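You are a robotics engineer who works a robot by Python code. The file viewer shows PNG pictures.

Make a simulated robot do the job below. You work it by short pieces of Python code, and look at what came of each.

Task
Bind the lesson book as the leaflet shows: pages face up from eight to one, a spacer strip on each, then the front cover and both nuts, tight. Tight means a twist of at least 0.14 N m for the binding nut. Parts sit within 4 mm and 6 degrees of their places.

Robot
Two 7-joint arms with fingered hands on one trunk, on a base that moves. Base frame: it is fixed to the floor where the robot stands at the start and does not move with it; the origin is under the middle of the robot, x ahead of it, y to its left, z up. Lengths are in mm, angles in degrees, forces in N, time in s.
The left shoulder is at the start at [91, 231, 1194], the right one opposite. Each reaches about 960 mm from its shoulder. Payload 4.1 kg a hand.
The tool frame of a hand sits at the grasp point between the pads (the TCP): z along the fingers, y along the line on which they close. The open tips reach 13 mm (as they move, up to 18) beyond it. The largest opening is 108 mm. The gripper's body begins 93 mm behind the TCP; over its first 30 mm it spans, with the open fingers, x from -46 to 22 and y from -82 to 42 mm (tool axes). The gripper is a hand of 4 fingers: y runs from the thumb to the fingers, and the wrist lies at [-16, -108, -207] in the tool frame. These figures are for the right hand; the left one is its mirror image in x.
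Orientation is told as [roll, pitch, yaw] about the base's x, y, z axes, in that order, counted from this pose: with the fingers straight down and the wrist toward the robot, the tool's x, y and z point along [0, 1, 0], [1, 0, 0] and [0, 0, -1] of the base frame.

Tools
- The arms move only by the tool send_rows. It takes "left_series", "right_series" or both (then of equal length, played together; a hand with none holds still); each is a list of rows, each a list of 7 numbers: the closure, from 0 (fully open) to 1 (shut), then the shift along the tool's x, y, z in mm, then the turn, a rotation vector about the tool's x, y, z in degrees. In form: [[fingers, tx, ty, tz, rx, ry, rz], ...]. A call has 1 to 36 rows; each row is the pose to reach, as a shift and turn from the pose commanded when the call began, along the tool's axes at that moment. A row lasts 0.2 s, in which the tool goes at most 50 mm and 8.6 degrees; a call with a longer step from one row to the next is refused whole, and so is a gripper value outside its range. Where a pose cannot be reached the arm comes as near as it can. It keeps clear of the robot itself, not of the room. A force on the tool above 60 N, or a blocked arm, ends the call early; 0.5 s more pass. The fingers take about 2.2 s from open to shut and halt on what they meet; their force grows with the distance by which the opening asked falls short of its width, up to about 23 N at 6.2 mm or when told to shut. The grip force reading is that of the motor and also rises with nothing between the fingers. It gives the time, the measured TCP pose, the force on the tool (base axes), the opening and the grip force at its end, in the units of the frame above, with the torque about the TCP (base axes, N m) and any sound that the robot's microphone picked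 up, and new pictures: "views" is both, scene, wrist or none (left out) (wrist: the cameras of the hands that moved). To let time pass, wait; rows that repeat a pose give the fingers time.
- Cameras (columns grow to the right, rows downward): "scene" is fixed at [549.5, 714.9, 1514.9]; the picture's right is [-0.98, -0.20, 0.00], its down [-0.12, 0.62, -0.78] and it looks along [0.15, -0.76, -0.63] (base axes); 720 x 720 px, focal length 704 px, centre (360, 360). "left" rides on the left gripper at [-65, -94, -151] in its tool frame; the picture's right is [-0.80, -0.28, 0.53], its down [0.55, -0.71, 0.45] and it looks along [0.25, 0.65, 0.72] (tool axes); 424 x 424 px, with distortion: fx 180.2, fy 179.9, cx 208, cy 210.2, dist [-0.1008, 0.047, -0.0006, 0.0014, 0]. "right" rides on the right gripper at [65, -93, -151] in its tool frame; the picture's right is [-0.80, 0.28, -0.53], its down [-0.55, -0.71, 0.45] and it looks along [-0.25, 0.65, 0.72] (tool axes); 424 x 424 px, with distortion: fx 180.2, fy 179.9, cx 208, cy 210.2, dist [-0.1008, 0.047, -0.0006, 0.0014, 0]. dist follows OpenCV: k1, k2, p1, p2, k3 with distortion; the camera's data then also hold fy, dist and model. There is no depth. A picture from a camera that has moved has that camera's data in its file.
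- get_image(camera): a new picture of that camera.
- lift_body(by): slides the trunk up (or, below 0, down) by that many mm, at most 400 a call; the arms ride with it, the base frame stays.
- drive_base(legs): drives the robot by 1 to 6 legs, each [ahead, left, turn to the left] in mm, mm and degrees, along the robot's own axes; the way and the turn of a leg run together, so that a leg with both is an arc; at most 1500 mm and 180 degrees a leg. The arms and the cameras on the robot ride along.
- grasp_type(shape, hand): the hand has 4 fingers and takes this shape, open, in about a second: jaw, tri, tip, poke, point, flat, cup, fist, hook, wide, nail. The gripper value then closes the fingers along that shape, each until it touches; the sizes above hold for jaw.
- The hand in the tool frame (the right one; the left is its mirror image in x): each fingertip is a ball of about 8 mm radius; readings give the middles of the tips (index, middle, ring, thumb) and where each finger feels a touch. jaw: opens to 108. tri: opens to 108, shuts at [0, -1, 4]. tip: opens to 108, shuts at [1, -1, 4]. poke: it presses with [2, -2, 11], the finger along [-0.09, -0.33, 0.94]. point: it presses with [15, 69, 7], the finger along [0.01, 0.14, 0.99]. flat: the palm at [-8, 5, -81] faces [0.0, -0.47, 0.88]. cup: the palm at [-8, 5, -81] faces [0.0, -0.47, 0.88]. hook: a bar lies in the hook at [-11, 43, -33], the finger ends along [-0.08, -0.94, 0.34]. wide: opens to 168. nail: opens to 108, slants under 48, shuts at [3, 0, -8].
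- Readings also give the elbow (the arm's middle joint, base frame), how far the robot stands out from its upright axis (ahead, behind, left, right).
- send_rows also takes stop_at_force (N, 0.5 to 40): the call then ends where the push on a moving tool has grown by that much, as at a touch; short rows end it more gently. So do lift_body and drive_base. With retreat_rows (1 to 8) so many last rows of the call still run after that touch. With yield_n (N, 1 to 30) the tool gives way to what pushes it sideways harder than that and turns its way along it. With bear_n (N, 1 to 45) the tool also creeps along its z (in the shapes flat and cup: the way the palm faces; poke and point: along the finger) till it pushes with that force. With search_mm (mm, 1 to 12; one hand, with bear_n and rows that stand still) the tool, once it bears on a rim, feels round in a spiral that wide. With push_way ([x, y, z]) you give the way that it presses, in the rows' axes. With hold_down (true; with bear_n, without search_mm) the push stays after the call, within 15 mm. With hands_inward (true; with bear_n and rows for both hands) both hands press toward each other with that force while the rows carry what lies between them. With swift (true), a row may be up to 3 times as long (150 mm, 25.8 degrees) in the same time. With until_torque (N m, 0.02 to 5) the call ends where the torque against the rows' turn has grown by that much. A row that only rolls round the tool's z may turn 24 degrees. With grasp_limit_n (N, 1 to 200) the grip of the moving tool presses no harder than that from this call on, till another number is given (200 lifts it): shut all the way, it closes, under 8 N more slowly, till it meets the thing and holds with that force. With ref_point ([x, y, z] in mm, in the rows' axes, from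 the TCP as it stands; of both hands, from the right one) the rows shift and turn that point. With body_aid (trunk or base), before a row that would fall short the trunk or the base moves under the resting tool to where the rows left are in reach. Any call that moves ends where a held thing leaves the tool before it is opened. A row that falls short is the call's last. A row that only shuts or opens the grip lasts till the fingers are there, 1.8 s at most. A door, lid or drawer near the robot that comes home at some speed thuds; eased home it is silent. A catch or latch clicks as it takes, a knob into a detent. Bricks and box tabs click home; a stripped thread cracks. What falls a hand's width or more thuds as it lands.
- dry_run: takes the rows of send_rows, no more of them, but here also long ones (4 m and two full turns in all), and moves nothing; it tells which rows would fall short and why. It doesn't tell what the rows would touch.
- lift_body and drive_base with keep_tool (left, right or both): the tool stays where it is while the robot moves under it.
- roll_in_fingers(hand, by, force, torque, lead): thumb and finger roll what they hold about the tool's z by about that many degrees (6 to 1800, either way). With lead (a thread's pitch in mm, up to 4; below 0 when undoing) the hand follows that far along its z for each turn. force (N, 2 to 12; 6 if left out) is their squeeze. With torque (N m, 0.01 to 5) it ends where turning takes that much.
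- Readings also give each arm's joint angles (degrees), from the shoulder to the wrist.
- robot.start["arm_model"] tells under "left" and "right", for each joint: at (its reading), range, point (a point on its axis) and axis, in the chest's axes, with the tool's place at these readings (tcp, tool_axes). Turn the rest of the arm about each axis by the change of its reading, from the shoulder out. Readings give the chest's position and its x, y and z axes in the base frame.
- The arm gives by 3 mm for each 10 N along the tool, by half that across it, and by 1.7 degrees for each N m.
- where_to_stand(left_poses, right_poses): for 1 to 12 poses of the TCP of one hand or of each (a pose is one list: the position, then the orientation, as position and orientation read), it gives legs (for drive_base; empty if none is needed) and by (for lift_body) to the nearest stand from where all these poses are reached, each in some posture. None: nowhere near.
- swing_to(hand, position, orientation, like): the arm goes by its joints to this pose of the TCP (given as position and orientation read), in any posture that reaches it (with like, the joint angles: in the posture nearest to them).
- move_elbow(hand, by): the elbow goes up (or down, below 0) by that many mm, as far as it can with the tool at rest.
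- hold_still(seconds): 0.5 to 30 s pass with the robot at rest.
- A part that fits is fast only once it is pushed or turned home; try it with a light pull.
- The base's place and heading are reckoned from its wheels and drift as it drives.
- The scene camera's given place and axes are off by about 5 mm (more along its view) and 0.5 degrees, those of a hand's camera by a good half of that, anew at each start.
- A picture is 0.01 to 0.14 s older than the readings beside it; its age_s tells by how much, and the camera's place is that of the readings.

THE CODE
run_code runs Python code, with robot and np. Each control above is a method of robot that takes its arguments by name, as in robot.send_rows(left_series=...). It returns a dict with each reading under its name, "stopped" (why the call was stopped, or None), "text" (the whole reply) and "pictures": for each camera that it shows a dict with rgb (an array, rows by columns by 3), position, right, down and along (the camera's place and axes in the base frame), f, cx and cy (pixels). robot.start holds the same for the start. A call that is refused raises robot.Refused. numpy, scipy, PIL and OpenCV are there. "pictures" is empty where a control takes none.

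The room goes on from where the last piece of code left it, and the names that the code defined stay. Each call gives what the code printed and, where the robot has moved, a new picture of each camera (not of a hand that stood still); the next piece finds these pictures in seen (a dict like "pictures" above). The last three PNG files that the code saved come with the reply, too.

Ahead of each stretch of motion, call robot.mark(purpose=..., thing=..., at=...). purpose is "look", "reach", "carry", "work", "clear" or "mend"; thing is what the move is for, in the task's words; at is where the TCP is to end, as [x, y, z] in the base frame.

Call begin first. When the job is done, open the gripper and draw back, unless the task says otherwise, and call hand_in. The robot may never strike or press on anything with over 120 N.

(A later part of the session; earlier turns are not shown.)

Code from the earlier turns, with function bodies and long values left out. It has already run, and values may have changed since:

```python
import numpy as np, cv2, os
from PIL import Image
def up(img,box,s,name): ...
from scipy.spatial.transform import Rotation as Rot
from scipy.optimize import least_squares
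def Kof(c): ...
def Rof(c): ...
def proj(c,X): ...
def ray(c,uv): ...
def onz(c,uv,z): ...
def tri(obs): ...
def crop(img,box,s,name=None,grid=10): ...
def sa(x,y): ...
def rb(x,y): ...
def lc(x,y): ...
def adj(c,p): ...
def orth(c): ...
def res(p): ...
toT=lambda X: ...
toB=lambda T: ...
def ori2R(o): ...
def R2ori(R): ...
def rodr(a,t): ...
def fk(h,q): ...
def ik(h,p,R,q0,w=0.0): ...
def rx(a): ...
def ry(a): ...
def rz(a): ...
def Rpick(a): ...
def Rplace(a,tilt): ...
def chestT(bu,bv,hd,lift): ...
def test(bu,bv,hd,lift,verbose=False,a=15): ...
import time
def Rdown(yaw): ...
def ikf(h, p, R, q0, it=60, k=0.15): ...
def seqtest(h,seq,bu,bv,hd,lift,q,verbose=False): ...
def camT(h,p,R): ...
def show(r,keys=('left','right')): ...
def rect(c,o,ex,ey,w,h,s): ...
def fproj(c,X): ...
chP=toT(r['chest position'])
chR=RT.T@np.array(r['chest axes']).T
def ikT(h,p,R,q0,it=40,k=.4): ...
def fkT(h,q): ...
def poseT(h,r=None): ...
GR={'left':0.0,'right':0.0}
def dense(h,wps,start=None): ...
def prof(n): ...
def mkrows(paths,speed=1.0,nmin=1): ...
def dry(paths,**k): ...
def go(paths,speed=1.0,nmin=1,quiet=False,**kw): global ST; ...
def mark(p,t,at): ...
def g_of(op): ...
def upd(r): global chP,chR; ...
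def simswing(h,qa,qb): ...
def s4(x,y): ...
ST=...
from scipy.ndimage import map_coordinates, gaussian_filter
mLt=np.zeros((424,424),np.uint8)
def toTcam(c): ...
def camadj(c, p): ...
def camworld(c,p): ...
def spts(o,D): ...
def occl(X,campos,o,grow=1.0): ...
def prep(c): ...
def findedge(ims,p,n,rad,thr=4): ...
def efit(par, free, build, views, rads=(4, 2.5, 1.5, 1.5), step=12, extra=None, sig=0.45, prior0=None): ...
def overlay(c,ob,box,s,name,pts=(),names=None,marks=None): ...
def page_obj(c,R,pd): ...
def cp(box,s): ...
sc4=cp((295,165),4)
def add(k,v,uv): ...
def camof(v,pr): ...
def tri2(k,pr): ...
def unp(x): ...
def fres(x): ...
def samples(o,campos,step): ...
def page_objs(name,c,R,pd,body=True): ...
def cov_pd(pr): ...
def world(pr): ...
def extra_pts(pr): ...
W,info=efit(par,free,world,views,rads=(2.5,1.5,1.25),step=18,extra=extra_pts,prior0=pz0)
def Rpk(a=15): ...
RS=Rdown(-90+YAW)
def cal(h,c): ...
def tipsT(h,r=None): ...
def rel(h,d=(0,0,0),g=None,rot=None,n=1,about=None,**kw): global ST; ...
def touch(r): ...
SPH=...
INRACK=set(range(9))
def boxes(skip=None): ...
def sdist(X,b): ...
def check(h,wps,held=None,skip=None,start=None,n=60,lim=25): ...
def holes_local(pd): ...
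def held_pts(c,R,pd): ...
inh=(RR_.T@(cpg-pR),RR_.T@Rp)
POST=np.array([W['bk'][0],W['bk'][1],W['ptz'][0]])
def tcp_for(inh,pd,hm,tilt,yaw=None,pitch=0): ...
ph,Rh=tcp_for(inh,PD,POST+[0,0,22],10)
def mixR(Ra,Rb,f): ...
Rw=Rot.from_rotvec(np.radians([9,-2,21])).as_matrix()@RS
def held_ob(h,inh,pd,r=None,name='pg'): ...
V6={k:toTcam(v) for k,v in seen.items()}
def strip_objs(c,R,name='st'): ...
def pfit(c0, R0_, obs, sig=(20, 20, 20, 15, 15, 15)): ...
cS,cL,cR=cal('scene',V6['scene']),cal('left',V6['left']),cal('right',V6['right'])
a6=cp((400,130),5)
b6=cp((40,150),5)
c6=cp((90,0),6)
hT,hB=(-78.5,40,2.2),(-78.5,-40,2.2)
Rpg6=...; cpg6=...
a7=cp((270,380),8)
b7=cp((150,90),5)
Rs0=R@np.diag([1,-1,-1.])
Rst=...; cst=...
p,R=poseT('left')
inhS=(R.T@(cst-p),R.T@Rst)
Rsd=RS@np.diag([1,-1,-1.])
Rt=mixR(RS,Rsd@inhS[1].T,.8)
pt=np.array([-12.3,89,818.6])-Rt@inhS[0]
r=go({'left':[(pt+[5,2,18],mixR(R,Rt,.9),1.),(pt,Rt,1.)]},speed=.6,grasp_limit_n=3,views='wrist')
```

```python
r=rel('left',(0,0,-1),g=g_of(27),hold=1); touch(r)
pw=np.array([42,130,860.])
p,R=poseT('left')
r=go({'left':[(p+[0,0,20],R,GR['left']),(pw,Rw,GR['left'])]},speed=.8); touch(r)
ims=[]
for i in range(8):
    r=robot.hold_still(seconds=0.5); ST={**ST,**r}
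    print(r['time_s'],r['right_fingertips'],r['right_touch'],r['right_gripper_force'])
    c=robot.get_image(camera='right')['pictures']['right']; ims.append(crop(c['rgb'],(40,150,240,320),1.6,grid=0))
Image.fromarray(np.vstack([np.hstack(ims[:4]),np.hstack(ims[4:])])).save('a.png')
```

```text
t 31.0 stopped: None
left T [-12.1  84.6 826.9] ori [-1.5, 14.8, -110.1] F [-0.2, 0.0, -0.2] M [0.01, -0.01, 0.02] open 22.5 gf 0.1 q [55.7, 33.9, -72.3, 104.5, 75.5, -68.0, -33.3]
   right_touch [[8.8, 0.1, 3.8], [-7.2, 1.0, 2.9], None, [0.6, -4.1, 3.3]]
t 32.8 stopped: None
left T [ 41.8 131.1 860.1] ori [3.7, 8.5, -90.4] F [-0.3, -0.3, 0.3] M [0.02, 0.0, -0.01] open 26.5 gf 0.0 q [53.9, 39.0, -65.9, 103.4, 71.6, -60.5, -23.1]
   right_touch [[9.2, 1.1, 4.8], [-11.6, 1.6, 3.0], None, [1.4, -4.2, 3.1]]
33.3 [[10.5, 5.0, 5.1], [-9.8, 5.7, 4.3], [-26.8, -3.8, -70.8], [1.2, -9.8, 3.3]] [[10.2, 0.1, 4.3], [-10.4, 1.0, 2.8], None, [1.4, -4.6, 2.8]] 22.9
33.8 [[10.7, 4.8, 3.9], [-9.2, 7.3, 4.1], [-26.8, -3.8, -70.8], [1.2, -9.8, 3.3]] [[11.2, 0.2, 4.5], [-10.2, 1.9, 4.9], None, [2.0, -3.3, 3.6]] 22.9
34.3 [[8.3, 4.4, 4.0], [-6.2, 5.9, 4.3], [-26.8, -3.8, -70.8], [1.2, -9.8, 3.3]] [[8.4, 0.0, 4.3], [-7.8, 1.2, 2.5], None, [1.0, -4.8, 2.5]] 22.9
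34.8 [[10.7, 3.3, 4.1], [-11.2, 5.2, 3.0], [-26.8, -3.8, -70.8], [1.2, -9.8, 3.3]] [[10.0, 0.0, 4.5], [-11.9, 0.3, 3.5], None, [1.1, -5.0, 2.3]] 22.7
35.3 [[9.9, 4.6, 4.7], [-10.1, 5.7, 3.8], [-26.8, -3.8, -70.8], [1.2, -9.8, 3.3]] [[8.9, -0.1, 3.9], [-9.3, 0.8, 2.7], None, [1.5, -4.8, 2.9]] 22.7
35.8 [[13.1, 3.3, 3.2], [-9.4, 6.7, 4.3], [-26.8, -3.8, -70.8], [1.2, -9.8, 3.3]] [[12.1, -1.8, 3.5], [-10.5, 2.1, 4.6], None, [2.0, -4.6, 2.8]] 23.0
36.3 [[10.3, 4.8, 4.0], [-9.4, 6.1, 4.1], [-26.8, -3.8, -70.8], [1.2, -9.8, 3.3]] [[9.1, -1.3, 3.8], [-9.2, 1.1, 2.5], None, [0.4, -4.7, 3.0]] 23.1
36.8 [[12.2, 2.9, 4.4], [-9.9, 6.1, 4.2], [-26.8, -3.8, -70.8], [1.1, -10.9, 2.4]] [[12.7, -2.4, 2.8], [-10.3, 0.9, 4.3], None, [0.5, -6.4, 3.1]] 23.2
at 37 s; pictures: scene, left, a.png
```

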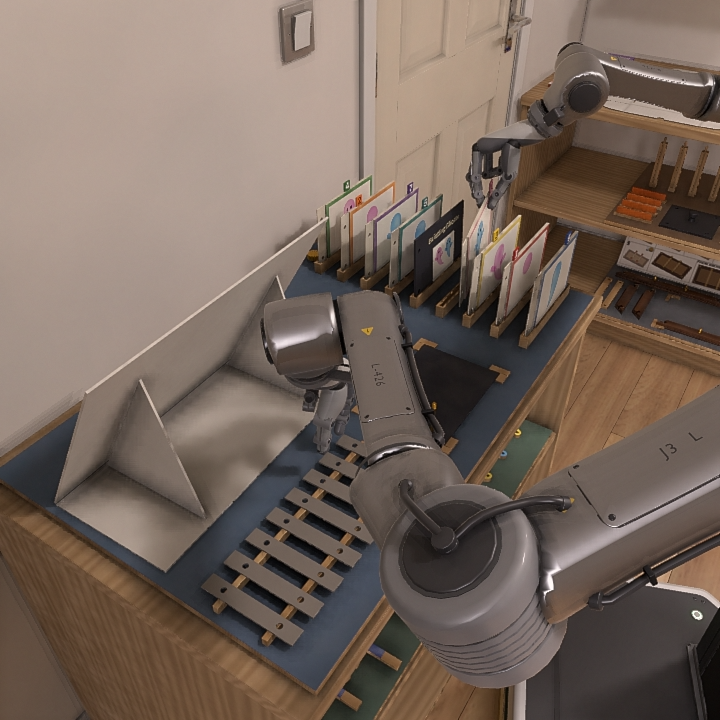

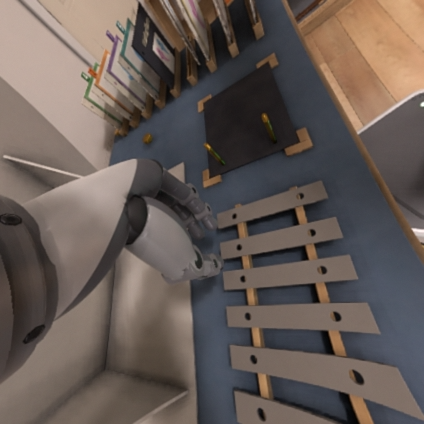

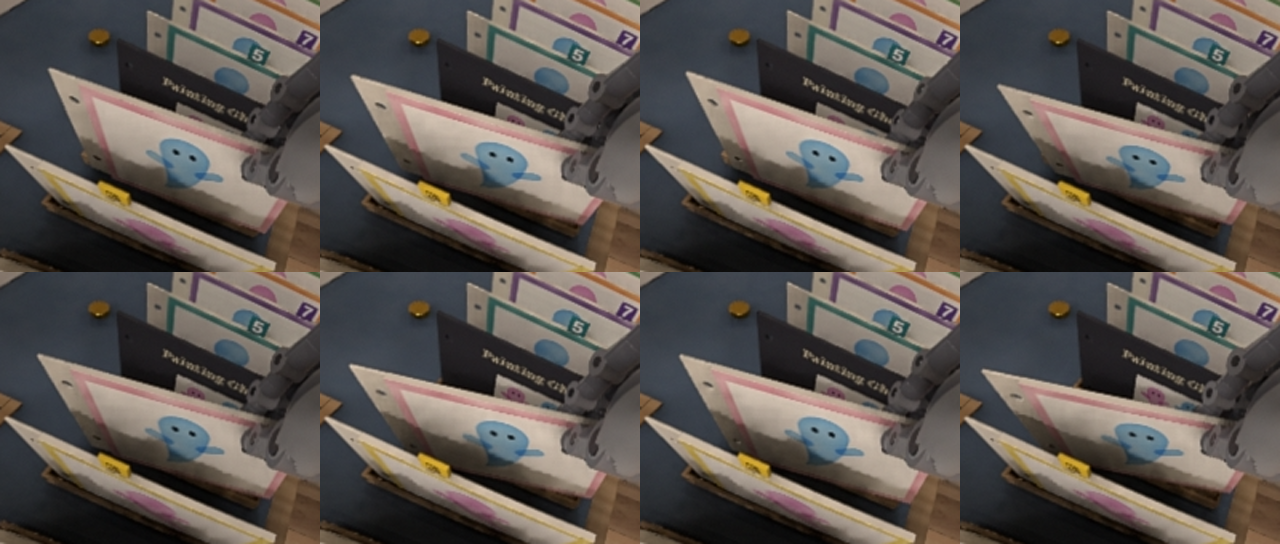

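```python
def watch(h,n=6,box=(40,150,240,320),name='a.png'):
    global ST
    ims=[]
    for i in range(n):
        r=robot.hold_still(seconds=0.5); ST={**ST,**r}
        print(r['time_s'],[r[h+'_fingertips'][j] for j in(0,1,3)],r.get(h+'_touch'),r[h+'_gripper_force'])
        c=robot.get_image(camera=h)['pictures'][h]; ims.append(crop(c['rgb'],box,2,grid=0))
    k=(n+1)//2; ims+= [ims[-1]*0]*(2*k-n)
    Image.fromarray(np.vstack([np.hstack(ims[:k]),np.hstack(ims[k:])])).save(name)
mark('carry','page 8',ph)
r=rel('right',grasp_limit_n=10); touch(r)
watch('right',4)
```

```text
t 37.5 stopped: None
right T [  87.5 -408.1  957.6] ori [14.8, 0.3, -21.4] F [-0.1, -0.6, -0.8] M [-0.03, 0.02, 0.04] open 0.1 gf 11.6 q [-23.7, 62.0, 24.7, 119.9, -120.2, 63.2, -142.8]
   right_touch [[9.8, 0.5, 3.9], [-9.4, 1.9, 3.5], None, [1.5, -4.9, 2.5]]
38.0 [[9.6, 3.6, 3.4], [-9.4, 6.6, 4.1], [1.1, -10.9, 2.4]] [[8.6, -0.3, 3.6], [-9.6, 1.1, 4.9], None, [0.6, -5.5, 3.4]] 10.1
38.6 [[9.6, 3.6, 3.4], [-9.4, 6.6, 4.1], [1.1, -10.9, 2.4]] [[9.0, -0.1, 3.6], [-10.2, 1.8, 4.1], None, [1.4, -4.7, 3.3]] 10.3
39.1 [[9.6, 3.6, 3.4], [-9.4, 6.6, 4.1], [1.1, -10.9, 2.4]] [[9.1, -0.7, 3.9], [-10.0, 1.0, 4.2], None, [0.7, -4.8, 3.0]] 10.3
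39.6 [[9.6, 3.6, 3.4], [-9.4, 6.6, 4.1], [1.1, -10.9, 2.4]] [[8.9, -0.6, 4.0], [-9.9, 1.1, 3.9], None, [1.0, -4.7, 3.2]] 10.6
at 40 s; pictures: scene, a.png
```

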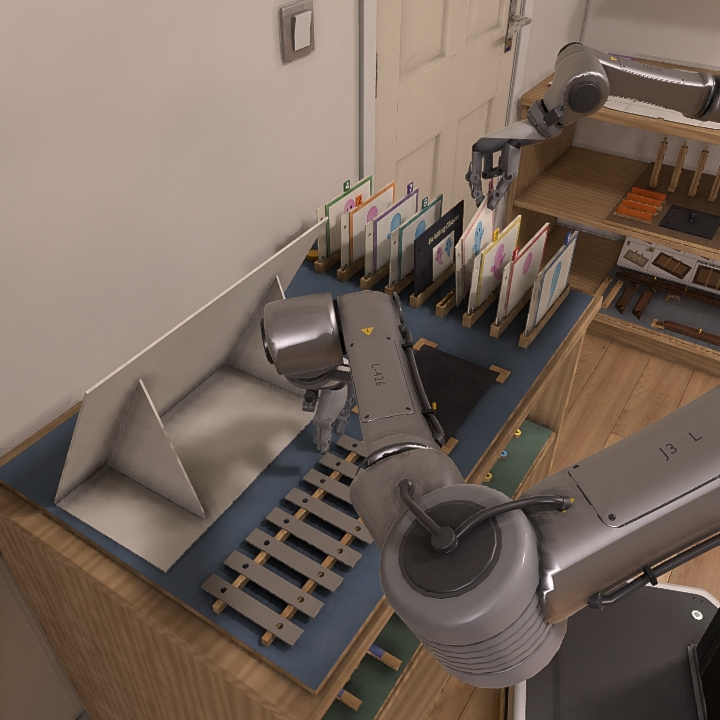

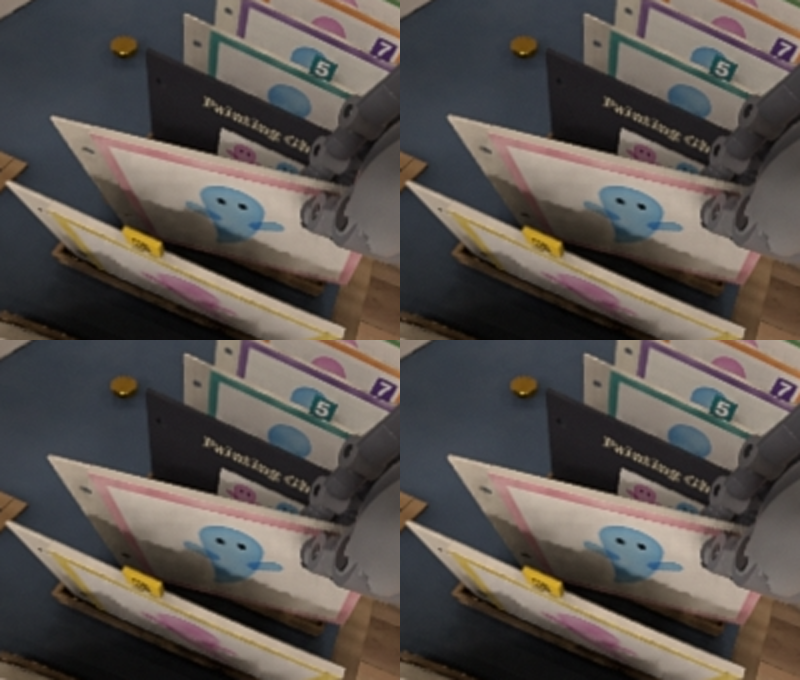

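```python
def rectT(c,o,ex,ey,w,h,s):
    xs,ys=np.meshgrid((np.arange(int(w*s))+.5)/s,(np.arange(int(h*s))+.5)/s)
    X=np.array(o)+xs[...,None]*np.array(ex)+ys[...,None]*np.array(ey)
    p=fproj(c,X.reshape(-1,3)).reshape(xs.shape+(2,)).astype(np.float32)
    return cv2.remap(c['rgb'],p[...,0],p[...,1],cv2.INTER_CUBIC)
def page_objs(name,c,R,pd):
    Lp,Hp,tb,ts,ho,hr,ws=pd[:7]; c=np.array(c)
    b=dict(c=c+R@[ws/2,0,tb/2],R=R,h=np.array([Lp-ws,Hp,tb])/2,skip=[(0,-1)])
    if len(pd)>7 and pd[7]>0:
        fw=pd[7]; x=(Lp-ws)/2; y=Hp/2; z=tb/2; xi,yi=x-fw,y-fw
        b['seg']=[((-xi,-yi,z),(xi,-yi,z)),((-xi,yi,z),(xi,yi,z)),((-xi,-yi,z),(-xi,yi,z)),((xi,-yi,z),(xi,yi,z)),((-x,-y,z),(-x,y,z))]
    return {name+'s':dict(c=c+R@[-Lp/2+ws/2,0,ts/2],R=R,h=np.array([ws,Hp,ts])/2,circ=[((ho-ws/2,s*40,ts/2),hr) for s in(-1,1)],skip=[(0,1)]),name+'b':b}
PD=np.array([180,130,4.7,2.2,11.5,3.5,22.,6])
im1=rectT(cR,cpg6+Rpg6@[-100,75,4.7],Rpg6[:,0],-Rpg6[:,1],200,150,3)
im2=rectT(cS,cpg6+Rpg6@[-100,75,4.7],Rpg6[:,0],-Rpg6[:,1],200,150,3)
Image.fromarray(np.hstack([im1,im2])).save('a.png')
Image.fromarray(np.hstack([overlay(cR,page_objs('pg',cpg6,Rpg6,PD),(70,160,230,310),4,None),overlay(cS,page_objs('pg',cpg6,Rpg6,PD),(420,170,520,320),4,None)])).save('b.png')
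```

```text
at 40 s; pictures: a.png, b.png
```

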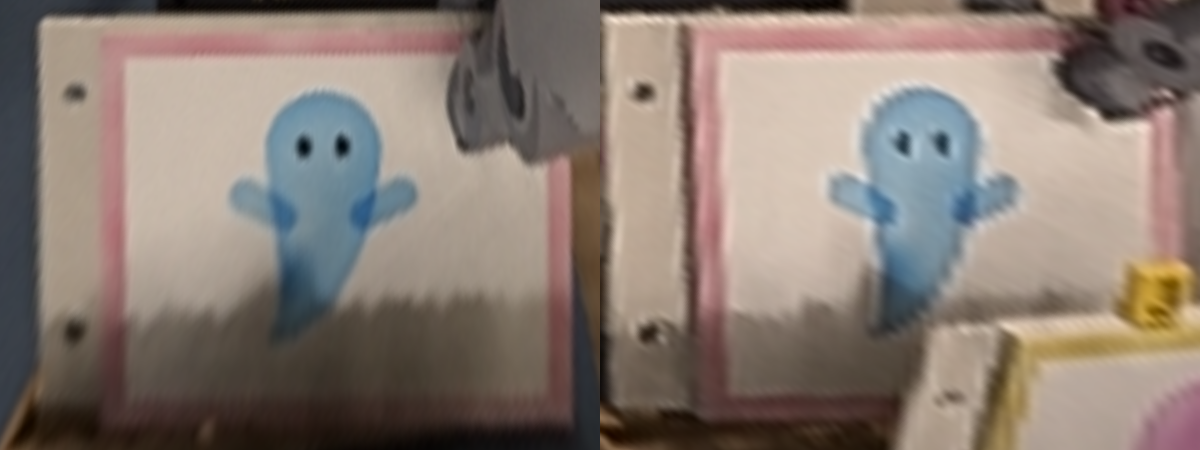

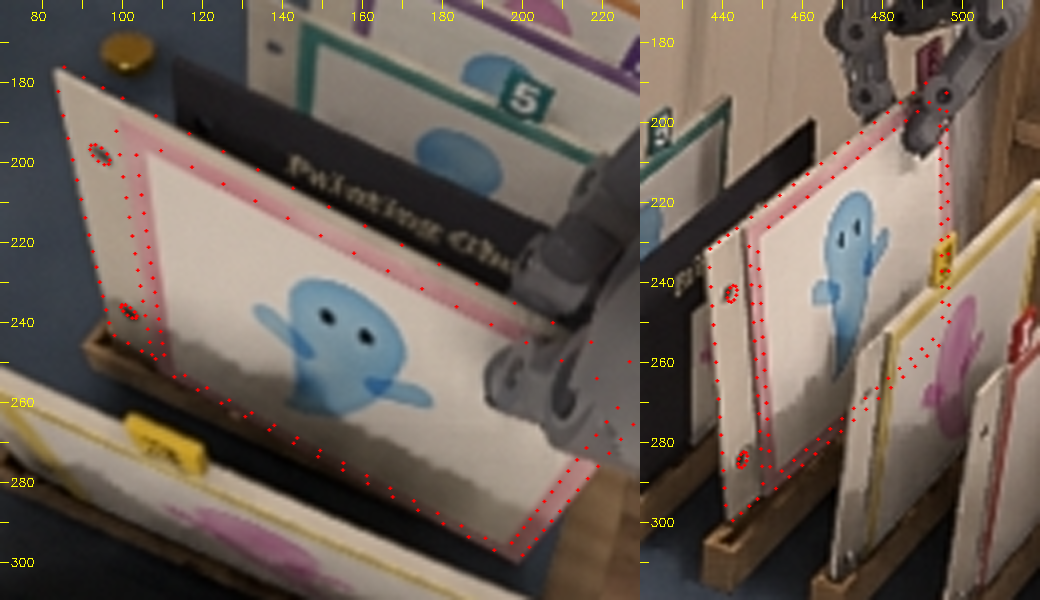

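```python
PD=np.array([180,130,4.7,2.0,11.5,3.5,22.,7])
mRp=np.zeros((424,424),np.uint8)
cv2.fillPoly(mRp,[np.array([(423,196),(392,205),(280,159),(250,158),(222,185),(208,205),(194,228),(196,243),(186,250),(188,268),(210,280),(245,292),(286,262),(340,325),(423,410)])],1)
def rv(x): return Rot.from_rotvec(np.radians(x)).as_matrix()
def gradmaps(c,sg=1.0):
    im=c['rgb'].astype(float); gx=np.stack([gaussian_filter(im[...,k],sg,order=(0,1)) for k in range(3)],-1); gy=np.stack([gaussian_filter(im[...,k],sg,order=(1,0)) for k in range(3)],-1)
    return (gx*gx).sum(-1),(gx*gy).sum(-1),(gy*gy).sum(-1)
def coarse(objfun,c0,R0_,piv,cams,rng_rot,rng_t=(1,1,1),N=3000):
    ob=objfun(c0,R0_); data=[]
    for c,mask in cams:
        X=[];T=[]
        for o in ob.values():
            D=samples(o,c['position'],14)
            if len(D): X.append(spts(o,D));T.append(D[:,4:7]@o['R'].T)
        X=np.vstack(X);T=np.vstack(T); p=fproj(c,X); tg=fproj(c,X+T)-p; tg/=np.linalg.norm(tg,axis=1)[:,None]
        data.append((c,mask,(X-piv)@R0_,np.c_[tg[:,1],-tg[:,0]]))
    x=np.zeros(6); sc=np.r_[rng_t,rng_rot].astype(float); g=np.random.default_rng(1); cen=x[None]
    for it,(sg,shr) in enumerate([(2.5,1),(1.8,.3),(1.2,.12),(1.0,.05)]):
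        xs=np.vstack([cen,cen[g.integers(len(cen),size=N)]+g.uniform(-1,1,(N,6))*sc*[[max(shr,.25)]*3+[shr]*3]]); xs=np.clip(xs,-sc*1.3,sc*1.3)
        Rs=R0_@Rot.from_rotvec(np.radians(xs[:,3:])).as_matrix(); score=0
        for c,mask,Xl,n in data:
            a,b,d=gradmaps(c,sg); X=np.einsum('nij,mj->nmi',Rs,Xl)+piv+(xs[:,:3]@R0_.T)[:,None]
            p=fproj(c,X.reshape(-1,3)).reshape(len(xs),-1,2); H=a.shape[0]; ins=((p>1)&(p<H-2)).all(-1); q=np.clip(np.round(p).astype(int),0,H-1); iy,ix=q[...,1],q[...,0]
            al=a[iy,ix]*n[:,0]**2+2*b[iy,ix]*n[:,0]*n[:,1]+d[iy,ix]*n[:,1]**2; tot=a[iy,ix]+d[iy,ix]
            v=np.sqrt(np.sqrt(np.maximum(0,al-2*(tot-al))))*ins
            if mask is not None: v=np.where(mask[iy,ix]>0,.8,v)
            score=score+v.mean(1)
        o=np.argsort(-score); cen=xs[o[:25 if it==0 else 8]]
    x=cen[0]; R=R0_@rv(x[3:]); return piv+R0_@x[:3]+R@(R0_.T@(c0-piv)),R
def refine(objfun,c0,R0_,cams,sig=(5,5,5,5,5,5),extra=None,rads=(2,1.25,1.25),ghosts=None):
    def build(pr): return {**objfun(c0+R0_@pr['x'][:3],R0_@rv(pr['x'][3:])),**(ghosts or {})}
    ex=(lambda pr:extra(c0+R0_@pr['x'][:3],R0_@rv(pr['x'][3:]))) if extra else None
    pr,info=efit({'x':np.zeros(6)},{'x':sig},build,[((lambda pr,c=c:c),m,None) for c,m in cams],rads=rads,step=10,extra=ex)
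    return c0+R0_@pr['x'][:3],R0_@rv(pr['x'][3:]),info
def grab(h): 
    g=robot.get_image(camera=h); return cal(h,toTcam(g['pictures'][h]))
inh0=(inh[0].copy(),inh[1].copy())
def track_page(inh,cams,pd=None,rot=(4,4,4),tr=(2,2,2),verbose=True):
    pd=PD if pd is None else pd
    p,R=poseT('right'); piv=p+R@[0,-1.5,3.3]; fun=lambda c,Rr:page_objs('pg',c,Rr,pd)
    c,Rp=coarse(fun,p+R@inh[0],R@inh[1],piv,cams,rot,tr)
    ex=lambda c,Rp:np.array([((piv-c)@Rp[:,2]-pd[2]/2)/1.0])
    c,Rp,info=refine(fun,c,Rp,cams,extra=ex)
    out=(R.T@(c-p),R.T@Rp)
    if verbose: print('turn in hand',np.degrees(Rot.from_matrix(inh0[1].T@out[1]).as_rotvec()),'grip on page',(piv-c)@Rp,'holes',c+holes_local(pd)[0]@Rp.T,c+holes_local(pd)[1]@Rp.T,info['stat'])
    return out
t=time.time(); c=grab('right'); inh=track_page(inh0,[(c,mRp)],rot=(14,14,10)); print(time.time()-t)
overlay(c,held_ob('right',inh,PD),(40,170,240,320),5,'a.png')
for i in range(2):
    r=robot.hold_still(seconds=1); ST={**ST,**r}; c=grab('right'); inh=track_page(inh,[(c,mRp)]); print(r['time_s'])
```

```text
turn in hand [-2.3  6.7  9.2] grip on page [55.1 53.1  4.4] holes [  69.7 -291.1  841.3] [  72.  -278.1  920.2] [(0, 112, 0.39)]
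1.7857639789581299
turn in hand [-1.7  6.9  8.7] grip on page [54.3 53.3  4.3] holes [  70.3 -291.1  842.2] [  71.9 -278.8  921.2] [(0, 113, 0.41)]
40.6
turn in hand [-2.2  6.   9.6] grip on page [54.6 53.5  4.6] holes [  71.6 -292.3  840.1] [  73.9 -278.8  918.9] [(0, 114, 0.46)]
41.6
at 42 s; pictures: scene, a.png
```

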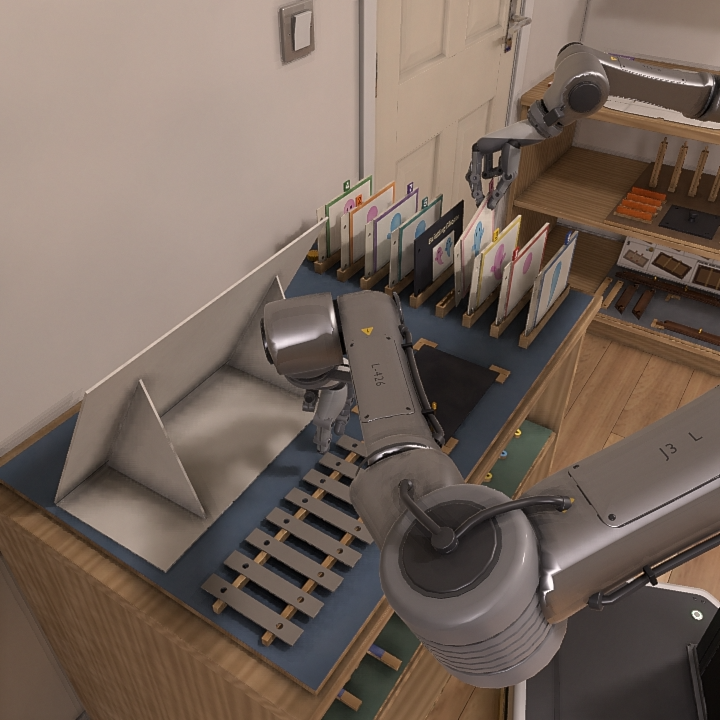

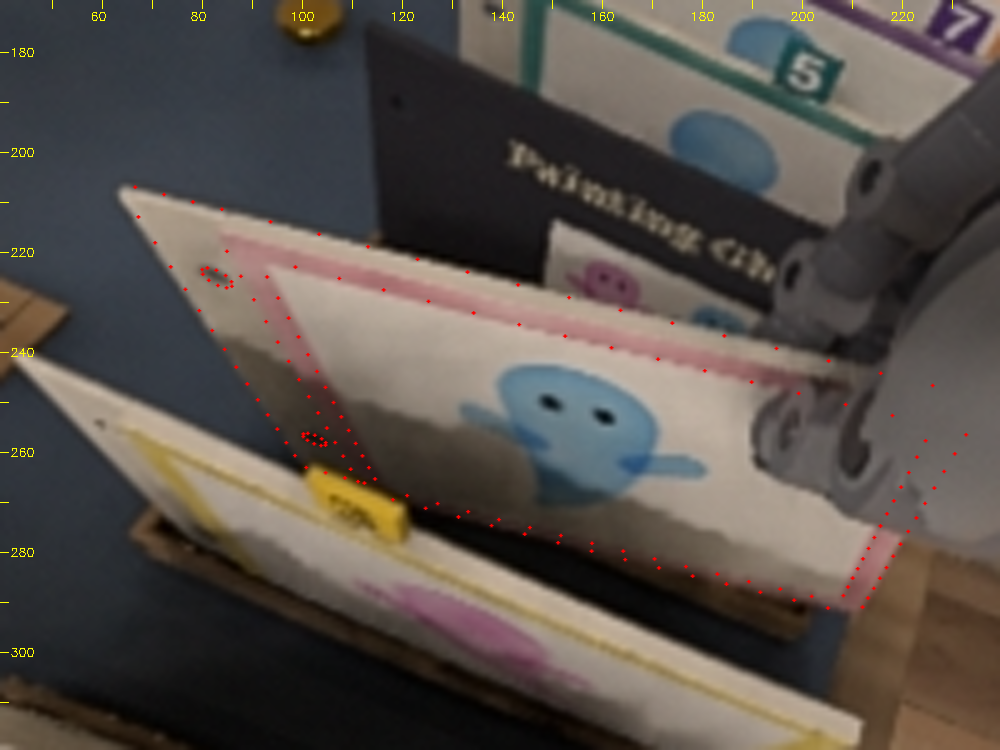

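```python
def carry_wps(inh,pd,dz=35,tilt=8):
    p,R=poseT('right'); ph,Rh=tcp_for(inh,pd,POST+[0,-6,dz],tilt)
    low=(p+held_pts(*inh,pd)@R.T)[:,2].min(); up=962-low
    return [(p+[0,0,35],R,1.),(p+[min(0,(150-p[0])*.1),60,up],mixR(R,Rh,.05),1.),(np.array([(p[0]+ph[0])/2 if p[0]<150 else 90,-215,p[2]+up-25]),mixR(R,Rh,.5),1.),(ph+[0,-8,35],mixR(R,Rh,.95),1.),(ph,Rh,1.)]
wR=carry_wps(inh,PD); print(wR[-1]); ph=wR[-1][0]
check('right',wR,held_pts(*inh,PD),skip=3)
print(robot.dry_run(**mkrows({'right':wR},speed=.8))['text'])
pf,Rf=tcp_for(inh,PD,POST+[0,0,-25],10); print(pf,Rf)
check('right',[(pf,Rf,1.)],start=(wR[-1][0],wR[-1][1]))
```

```text
(array([  56.1, -139.3,  914.1]), array([[ 0.4,  0. , -0.9],
       [ 0.9, -0.2,  0.4],
       [-0.2, -1. , -0.1]]), 1.0)
clear: {('held', 'table'): (9.6, np.float64(0.0), 0)}
every row is in reach
right fingertips at the last pose, as now bent (base frame): [[640.0, -161.0, 909.0], [626.0, -176.0, 910.0], [667.0, -237.0, 934.0], [635.0, -165.0, 925.0]]
[  56.1 -132.4  858.7] [[ 0.4  0.  -0.9]
 [ 0.9 -0.3  0.4]
 [-0.2 -1.  -0.1]]
clear: {('hand', 'pg6'): (6.8, np.float64(1.0), 19), ('hand', 'pg5'): (16.0, np.float64(1.0), 19), ('hand', 'table'): (16.0, np.float64(1.0), 4)}
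at 42 s; pictures: scene
```

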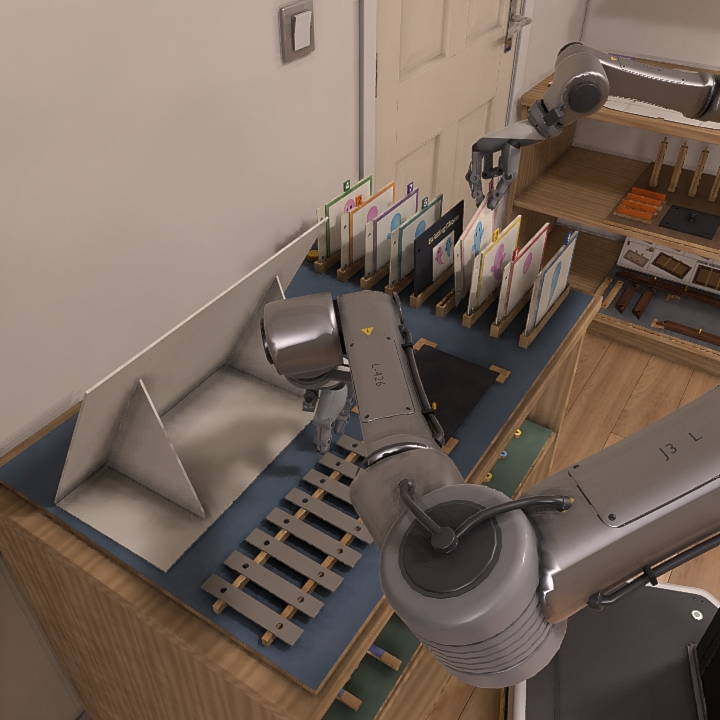

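```python
def arm_spheres(h,q):
    p,R,Pt,A=fk(h,q); Pt=Pt@chR.T+chP; A=A@chR.T
    w=Pt[4]+A[4]*((Pt[5]-Pt[4])@A[4]); a6=(Pt[5]-w)/np.linalg.norm(Pt[5]-w)
    X=[np.r_[Pt[4]+(w-Pt[4])*t,46] for t in np.linspace(0,1,7)]+[np.r_[w+a6*t,50] for t in(25,50,75)]+[np.r_[Pt[3],75]]+[np.r_[Pt[3]+(Pt[4]-Pt[3])*.5,60]]
    return np.array(X)
def armclear(h,q,skip=None,lim=60):
    X=arm_spheres(h,q); out={}
    for k,b in boxes(skip).items():
        d=sdist(X[:,:3],b)-X[:,3]
        if d.min()<lim: out[k]=(round(float(d.min())),int(d.argmin()))
    return out
SPH[-1,3]=50
upd(ST); INRACK.discard(3)
q=np.array(ST['right_joint angles'],float)
at,_,_=dense('right',wR)
for f in np.linspace(0,1,11):
    p,R,g=at(f); q,e,mg=ikT('right',p,R,q,it=12,k=.05); print(round(f,1),q.round(),round(e),armclear('right',q),fkT('right',q)[2][3].round())
for q0 in ([67,40,-97,55,-42,90,-124],[50,30,-60,60,-70,90,-130],[30,20,-30,60,-100,90,-140]):
    for p,R in((wR[-1][0],wR[-1][1]),(pf,Rf)):
        q2,e,mg=ikT('right',p,R,q0,it=15,k=0); print(q2.round(),round(e),armclear('right',q2),fkT('right',q2)[2][3].round())
cL0=grab('left'); cS0=grab('scene')
im=cS0['rgb'].copy()
for h in('left','right'):
    for X in arm_spheres(h,ST[h+'_joint angles']):
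        uv=fproj(cS0,X[:3])[0]; cv2.circle(im,tuple(uv.round().astype(int)),int(X[3]*704/((X[:3]-cS0['position'])@cS0['along'])),(255,0,0),1)
Image.fromarray(im).save('a.png')
```

```text
0.0 [ -23.   62.   24.  119. -120.   63. -143.] 0 {} [-282. -677. 1112.]
0.1 [ -22.   68.   30.  121. -114.   70. -139.] 0 {} [-258. -687. 1147.]
0.2 [ -15.   75.   30.  123. -108.   77. -131.] 0 {} [-214. -686. 1187.]
0.3 [   1.   84.   15.  121. -102.   81. -121.] 0 {} [-157. -671. 1237.]
0.4 [  23.   84.   -7.  116.  -97.   88. -113.] 0 {} [ -99. -638. 1248.]
0.5 [  36.   75.  -19.  110.  -94.   97. -108.] 0 {} [ -50. -593. 1222.]
0.6 [  42.   69.  -26.  103.  -91.  103. -103.] 0 {} [ -20. -555. 1201.]
0.7 [  44.   63.  -31.   96.  -87.  106. -101.] 0 {} [  -5. -526. 1178.]
0.8 [  43.   57.  -35.   87.  -84.  107. -101.] 0 {} [  -0. -500. 1149.]
0.9 [  42.   51.  -39.   77.  -82.  108. -103.] 0 {} [  -0. -472. 1116.]
1.0 [  41.   45.  -44.   63.  -81.  108. -108.] 0 {'pg1': (58, 10), 'pg2': (56, 11), 'pg4': (39, 3), 'pg5': (26, 4), 'pg6': (14, 6), 'pg7': (20, 6), 'pg8': (56, 6)} [  -3. -436. 1084.]
[  65.   55.  -97.   67.  -44.   84. -119.] 0 {'pg5': (41, 6), 'pg6': (18, 6), 'pg7': (29, 6)} [  47. -432. 1208.]
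[  62.   49.  -99.   59.  -45.   83. -121.] 0 {'pg4': (46, 4), 'pg5': (7, 5), 'pg6': (-28, 6), 'pg7': (-2, 6), 'pg8': (48, 6)} [  46. -405. 1173.]
[  48.   50.  -61.   64.  -68.   99. -110.] 0 {'pg4': (58, 3), 'pg5': (35, 5), 'pg6': (15, 6), 'pg7': (22, 6), 'pg8': (57, 6)} [  16. -445. 1126.]
[  47.   45.  -64.   56.  -71.   97. -114.] 0 {'pg4': (21, 3), 'pg5': (-5, 4), 'pg6': (-25, 6), 'pg7': (-7, 6), 'pg8': (43, 6)} [  13. -419. 1103.]
[  37.   40.  -31.   63.  -91.  115. -107.] 2 {'pg0': (39, 10), 'pg1': (28, 10), 'pg2': (29, 11), 'pg4': (23, 2), 'pg5': (18, 4), 'pg6': (14, 6), 'pg7': (20, 6), 'pg8': (55, 6)} [ -18. -422. 1054.]
[  37.   35.  -31.   55.  -98.  113. -113.] 0 {'pg0': (21, 10), 'pg1': (12, 10), 'pg2': (8, 11), 'pg4': (-11, 2), 'pg5': (-24, 4), 'pg6': (-26, 5), 'pg7': (-7, 6), 'pg8': (42, 6)} [ -24. -399. 1038.]
at 42 s; pictures: a.png
```

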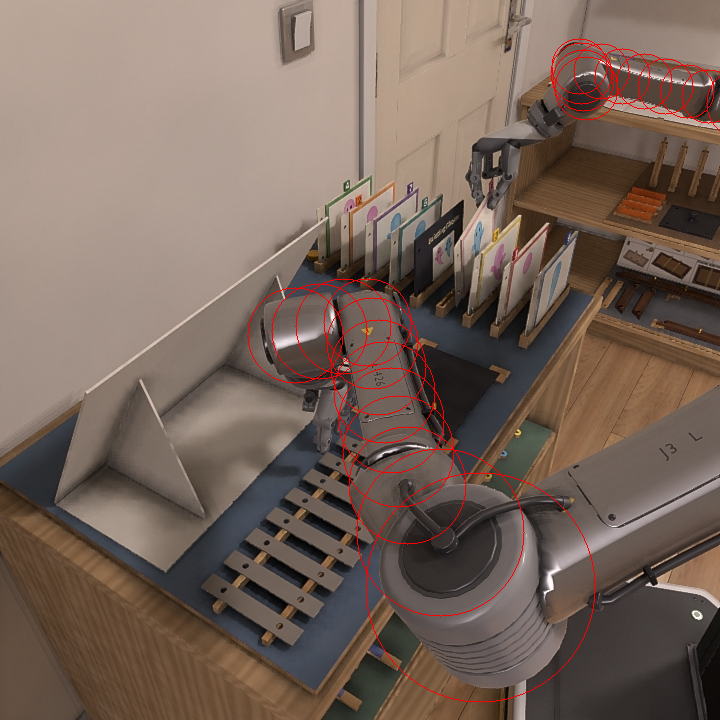

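```python
SLOT={6:0,1:1,3:2,8:3,'c':4,5:5,7:6,2:7,4:8}; NUM={v:k for k,v in SLOT.items()}
cS1=camof('S1',W)
def onu(c,uv,u):
    v=ray(c,uv); return c['position']+v*(u-c['position'][0])/v[0]
for n,uv in [(4,(220,60)),(2,(268,117)),(7,(472,68)),(5,(531,127)),(8,(799,135)),(3,(817,252)),(1,(895,327))]:
    print(n,onu(cS1,sc4(*uv),-68.5+52.2*SLOT[n]))
_boxes=boxes
def boxes(skip=None):
    B=_boxes(skip)
    for i in range(9):
        if 'pg%d'%i in B:
            u=-68.5+52.2*i; B['pg%d'%i]=(np.array([u,-353,869.]),np.eye(3),np.array([3.5,91,66.]))
            if i!=4: B['tab%d'%i]=(np.array([u,-297-19.3*(NUM[i]-1),942.]),np.eye(3),np.array([3,12,9.]))
    return B
_as=arm_spheres
def arm_spheres(h,q):
    X=_as(h,q); X[:7,3]=40; X[7:10,3]=44; return X
for q0 in ([48,50,-61,64,-68,99,-110],[48,50,-61,64,112,-99,70]):
  for tilt,dz in((8,35),(10,0),(10,-15),(14,0),(14,-15),(14,-25),(18,-25)):
    p,R=tcp_for(inh,PD,POST+[0,0,dz],tilt); q2,e,mg=ikT('right',p,R,q0,it=25,k=0); print(tilt,dz,p,q2.round(),round(e),armclear('right',q2,lim=40))
```

```text
4 [ 349.1 -368.2  947.7]
2 [ 296.9 -330.3  948.1]
7 [ 244.7 -423.2  949.4]
5 [ 192.5 -386.4  948.7]
8 [  88.1 -443.6  949.8]
3 [  35.9 -350.5  949.1]
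1 [ -16.3 -311.5  948.9]
8 35 [  56.1 -133.3  914.1] [  48.   49.  -61.   64.  -68.   99. -110.] 0 {'pg6': (37, 6)}
10 0 [  56.1 -132.4  883.7] [  48.   47.  -63.   60.  -70.   98. -111.] 0 {'pg5': (34, 5), 'pg6': (13, 6), 'pg7': (22, 6), 'tab7': (36, 6)}
10 -15 [  56.1 -132.4  868.7] [  48.   46.  -63.   58.  -70.   98. -113.] 0 {'pg5': (22, 5), 'pg6': (0, 6), 'pg7': (11, 6), 'tab5': (39, 3), 'tab7': (30, 6)}
14 0 [  56.  -130.3  892.9] [  50.   47.  -64.   61.  -71.  100. -107.] 0 {'pg6': (32, 6), 'pg7': (36, 6)}
14 -15 [  56.  -130.3  877.9] [  49.   46.  -64.   59.  -71.   99. -109.] 0 {'pg5': (35, 5), 'pg6': (19, 6), 'pg7': (25, 6)}
14 -25 [  56.  -130.3  867.9] [  49.   45.  -65.   57.  -72.   99. -110.] 0 {'pg5': (28, 5), 'pg6': (10, 6), 'pg7': (18, 6)}
18 -25 [  56.  -127.6  876.9] [  51.   45.  -66.   58.  -72.  101. -105.] 0 {'pg6': (29, 6), 'pg7': (34, 6)}
8 35 [  56.1 -133.3  914.1] [ 51.  53. -59.  87. 117. -94.  91.] 0 {}
10 0 [  56.1 -132.4  883.7] [ 50.  50. -61.  83. 115. -94.  90.] 0 {}
10 -15 [  56.1 -132.4  868.7] [ 50.  49. -62.  81. 114. -93.  89.] 0 {}
14 0 [  56.  -130.3  892.9] [ 52.  50. -62.  84. 115. -96.  95.] 0 {}
14 -15 [  56.  -130.3  877.9] [ 52.  49. -63.  82. 114. -95.  93.] 0 {}
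14 -25 [  56.  -130.3  867.9] [ 51.  48. -63.  81. 113. -95.  92.] 0 {}
18 -25 [  56.  -127.6  876.9] [ 53.  48. -64.  82. 113. -97.  97.] 0 {}
at 42 s; pictures: none, as the robot has not moved
```

```python
wR=carry_wps(inh,PD,dz=35,tilt=11); ph=wR[-1][0]
mark('carry','page 8',ph)
r=go({'right':wR},speed=.75,views='both'); touch(r); upd(r)
print(armclear('right',r['right_joint angles']))
def cams3():
    return [grab(h) for h in('right','left','scene')]
cR,cL,cS=cams3()
inh=track_page(inh,[(cR,mRp),(cL,mLt)],rot=(14,14,8))
def view3(ob,pts=(),bR=(30,130,250,330),bL=(170,50,330,190)):
    overlay(cR,ob,bR,4.5,'a.png',pts=pts); overlay(cL,ob,bL,6.5,'b.png',pts=pts)
view3(held_ob('right',inh,PD),[POST+[-40,0,0],POST+[40,0,0]])
```

```text
t 46.4 stopped: None
right T [  54.4 -138.6  923.8] ori [-59.3, 73.0, -105.0] F [-0.2, -0.3, 0.3] M [-0.02, -0.06, 0.03] open 0.8 gf 9.7 q [46.4, 49.5, -55.1, 67.4, -72.7, 103.0, -104.6]
   right_touch [[8.9, -0.6, 3.4], [-9.6, 1.4, 5.1], None, [1.4, -5.7, 2.8]]
{'pg6': (53, 6), 'pg7': (59, 6)}
turn in hand [8.1 4.2 8.5] grip on page [57.5 50.1  1.5] holes [-36.5  -8.3 876.2] [ 42.1  -5.1 890.8] [(0, 103, 0.41), (1, 117, 0.33)]
at 46 s; pictures: scene, right, a.png, b.png
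```

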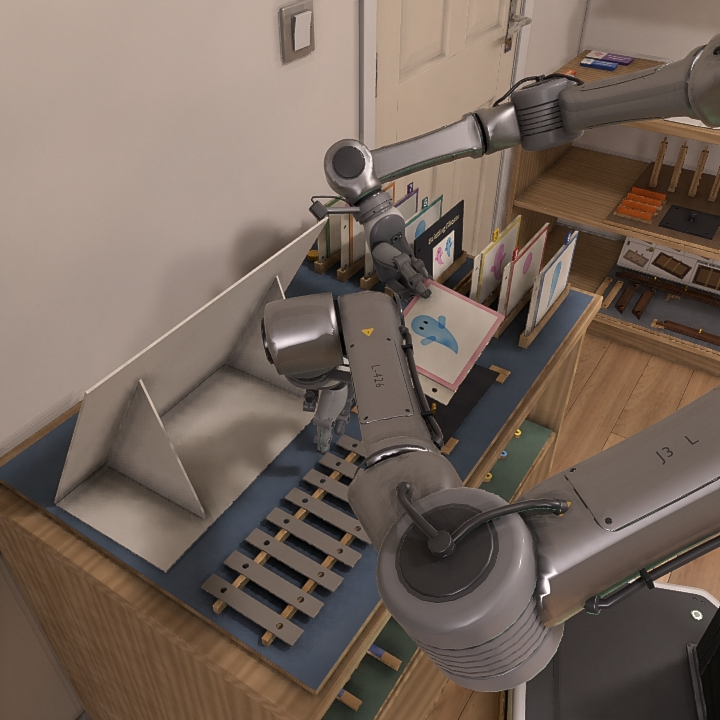

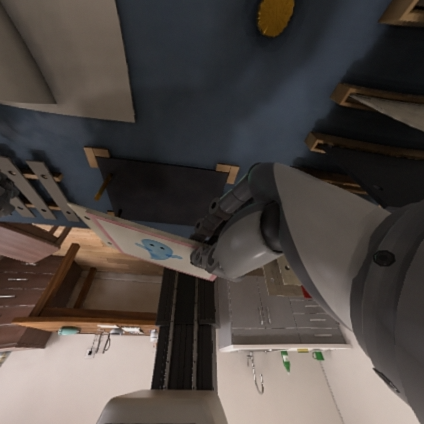

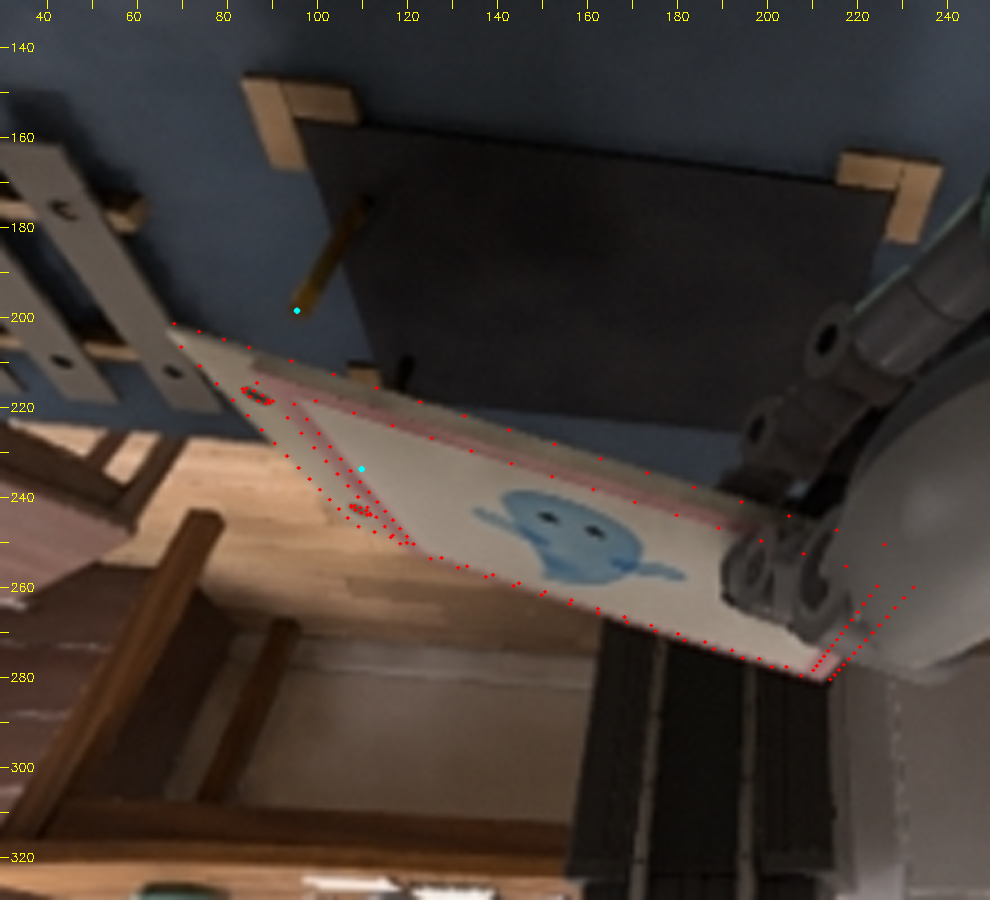

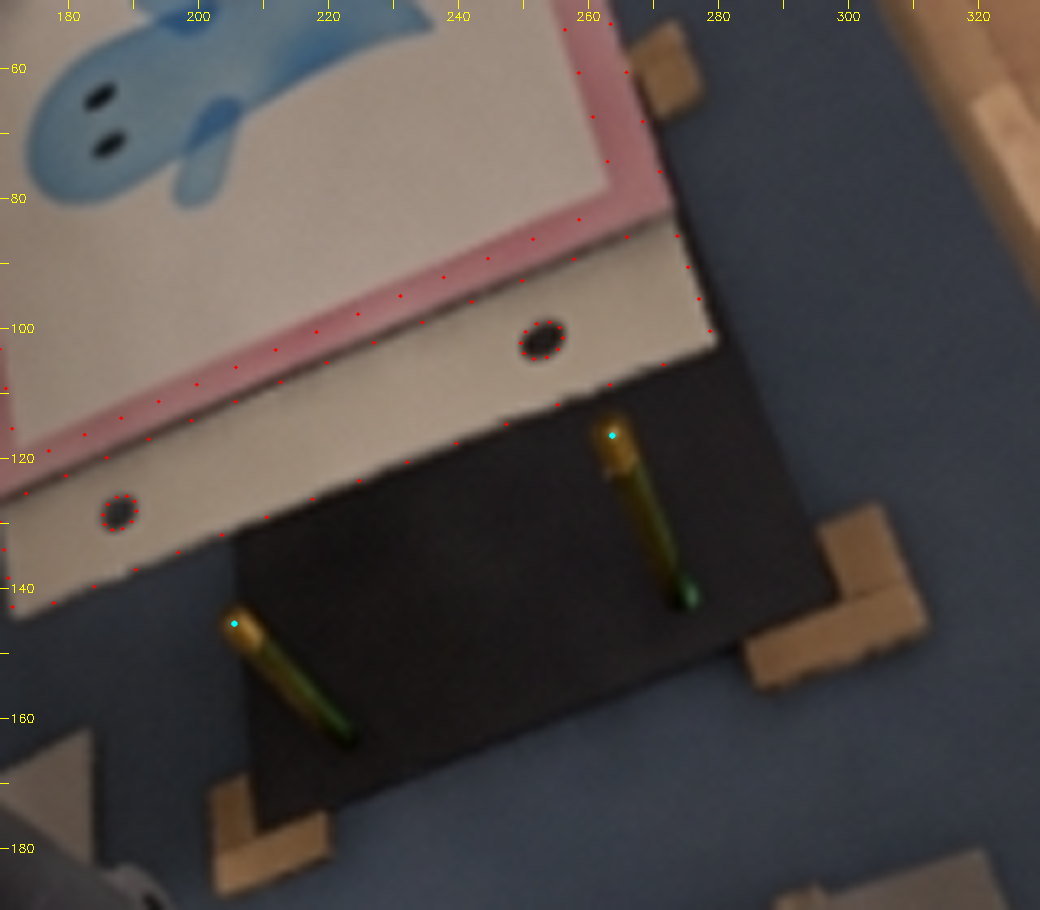

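```python
mS=np.zeros((720,720),np.uint8); cv2.fillPoly(mS,[np.array([(250,280),(405,285),(415,330),(430,390),(450,445),(720,380),(720,720),(250,720)]),np.array([(360,200),(410,200),(438,300),(400,310)])],1)
p,R=poseT('right'); c0_,R0_=p+R@inh[0],R@inh[1]
bld=lambda pr:page_objs('pg',c0_+R0_@pr['x'][:3],R0_@rv(pr['x'][3:]),pr['pd'])
pr,info=efit({'x':np.zeros(6),'pd':PD,'a':np.zeros(6),'b':np.zeros(6)},{'x':5,'pd':[1,1,.3,.5,1,.3,1,1],'a':[1]*3+[.1]*3,'b':[1]*3+[.1]*3},bld,[(lambda pr:camadj(cR,pr['a']),mRp,None),(lambda pr:camadj(cL,pr['b']),mLt,None),(lambda pr:cS,mS,None)],rads=(2,1.25,1.25),step=8)
np.set_printoptions(precision=2); print(pr,info['stat'],info['sd']['pd']); np.set_printoptions(precision=1)
PD=pr['pd'].copy(); c1,R1_=c0_+R0_@pr['x'][:3],R0_@rv(pr['x'][3:]); inh=(R.T@(c1-p),R.T@R1_)
overlay(cS,bld(pr),(390,270,510,420),7,'c.png',pts=[POST+[-40,0,0]])
for i in range(2):
    r=robot.hold_still(seconds=1); ST={**ST,**r}; cR,cL,cS=cams3(); inh=track_page(inh,[(cR,mRp),(cL,mLt),(cS,mS)],rot=(3,3,3)); print(r['time_s'])
```

```text
{'x': array([-1.  ,  0.19, -0.1 , -0.15,  0.21,  0.14]), 'pd': array([179.9 , 130.17,   4.92,   1.9 ,  11.36,   3.45,  23.72,   8.07]), 'a': array([-0.49, -0.04, -0.19,  0.04,  0.02,  0.03]), 'b': array([ 0.2 ,  0.18,  0.7 , -0.07,  0.06, -0.07])} [(0, 112, 0.16), (1, 132, 0.09), (2, 81, 0.08)] [0.42 0.27 0.15 0.21 0.25 0.1  0.21 0.1 ]
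turn in hand [7.7 3.8 8.4] grip on page [57.2 49.9  2. ] holes [-35.3  -7.8 875.9] [ 43.4  -5.3 889.9] [(0, 109, 0.26), (1, 127, 0.26), (2, 74, 0.54)]
47.4
turn in hand [7.9 3.5 8.9] grip on page [57.4 49.8  1.9] holes [-36.3  -8.7 875.2] [ 42.4  -5.4 889.2] [(0, 110, 0.3), (1, 125, 0.24), (2, 75, 0.39)]
48.4
at 48 s; pictures: scene, c.png
```

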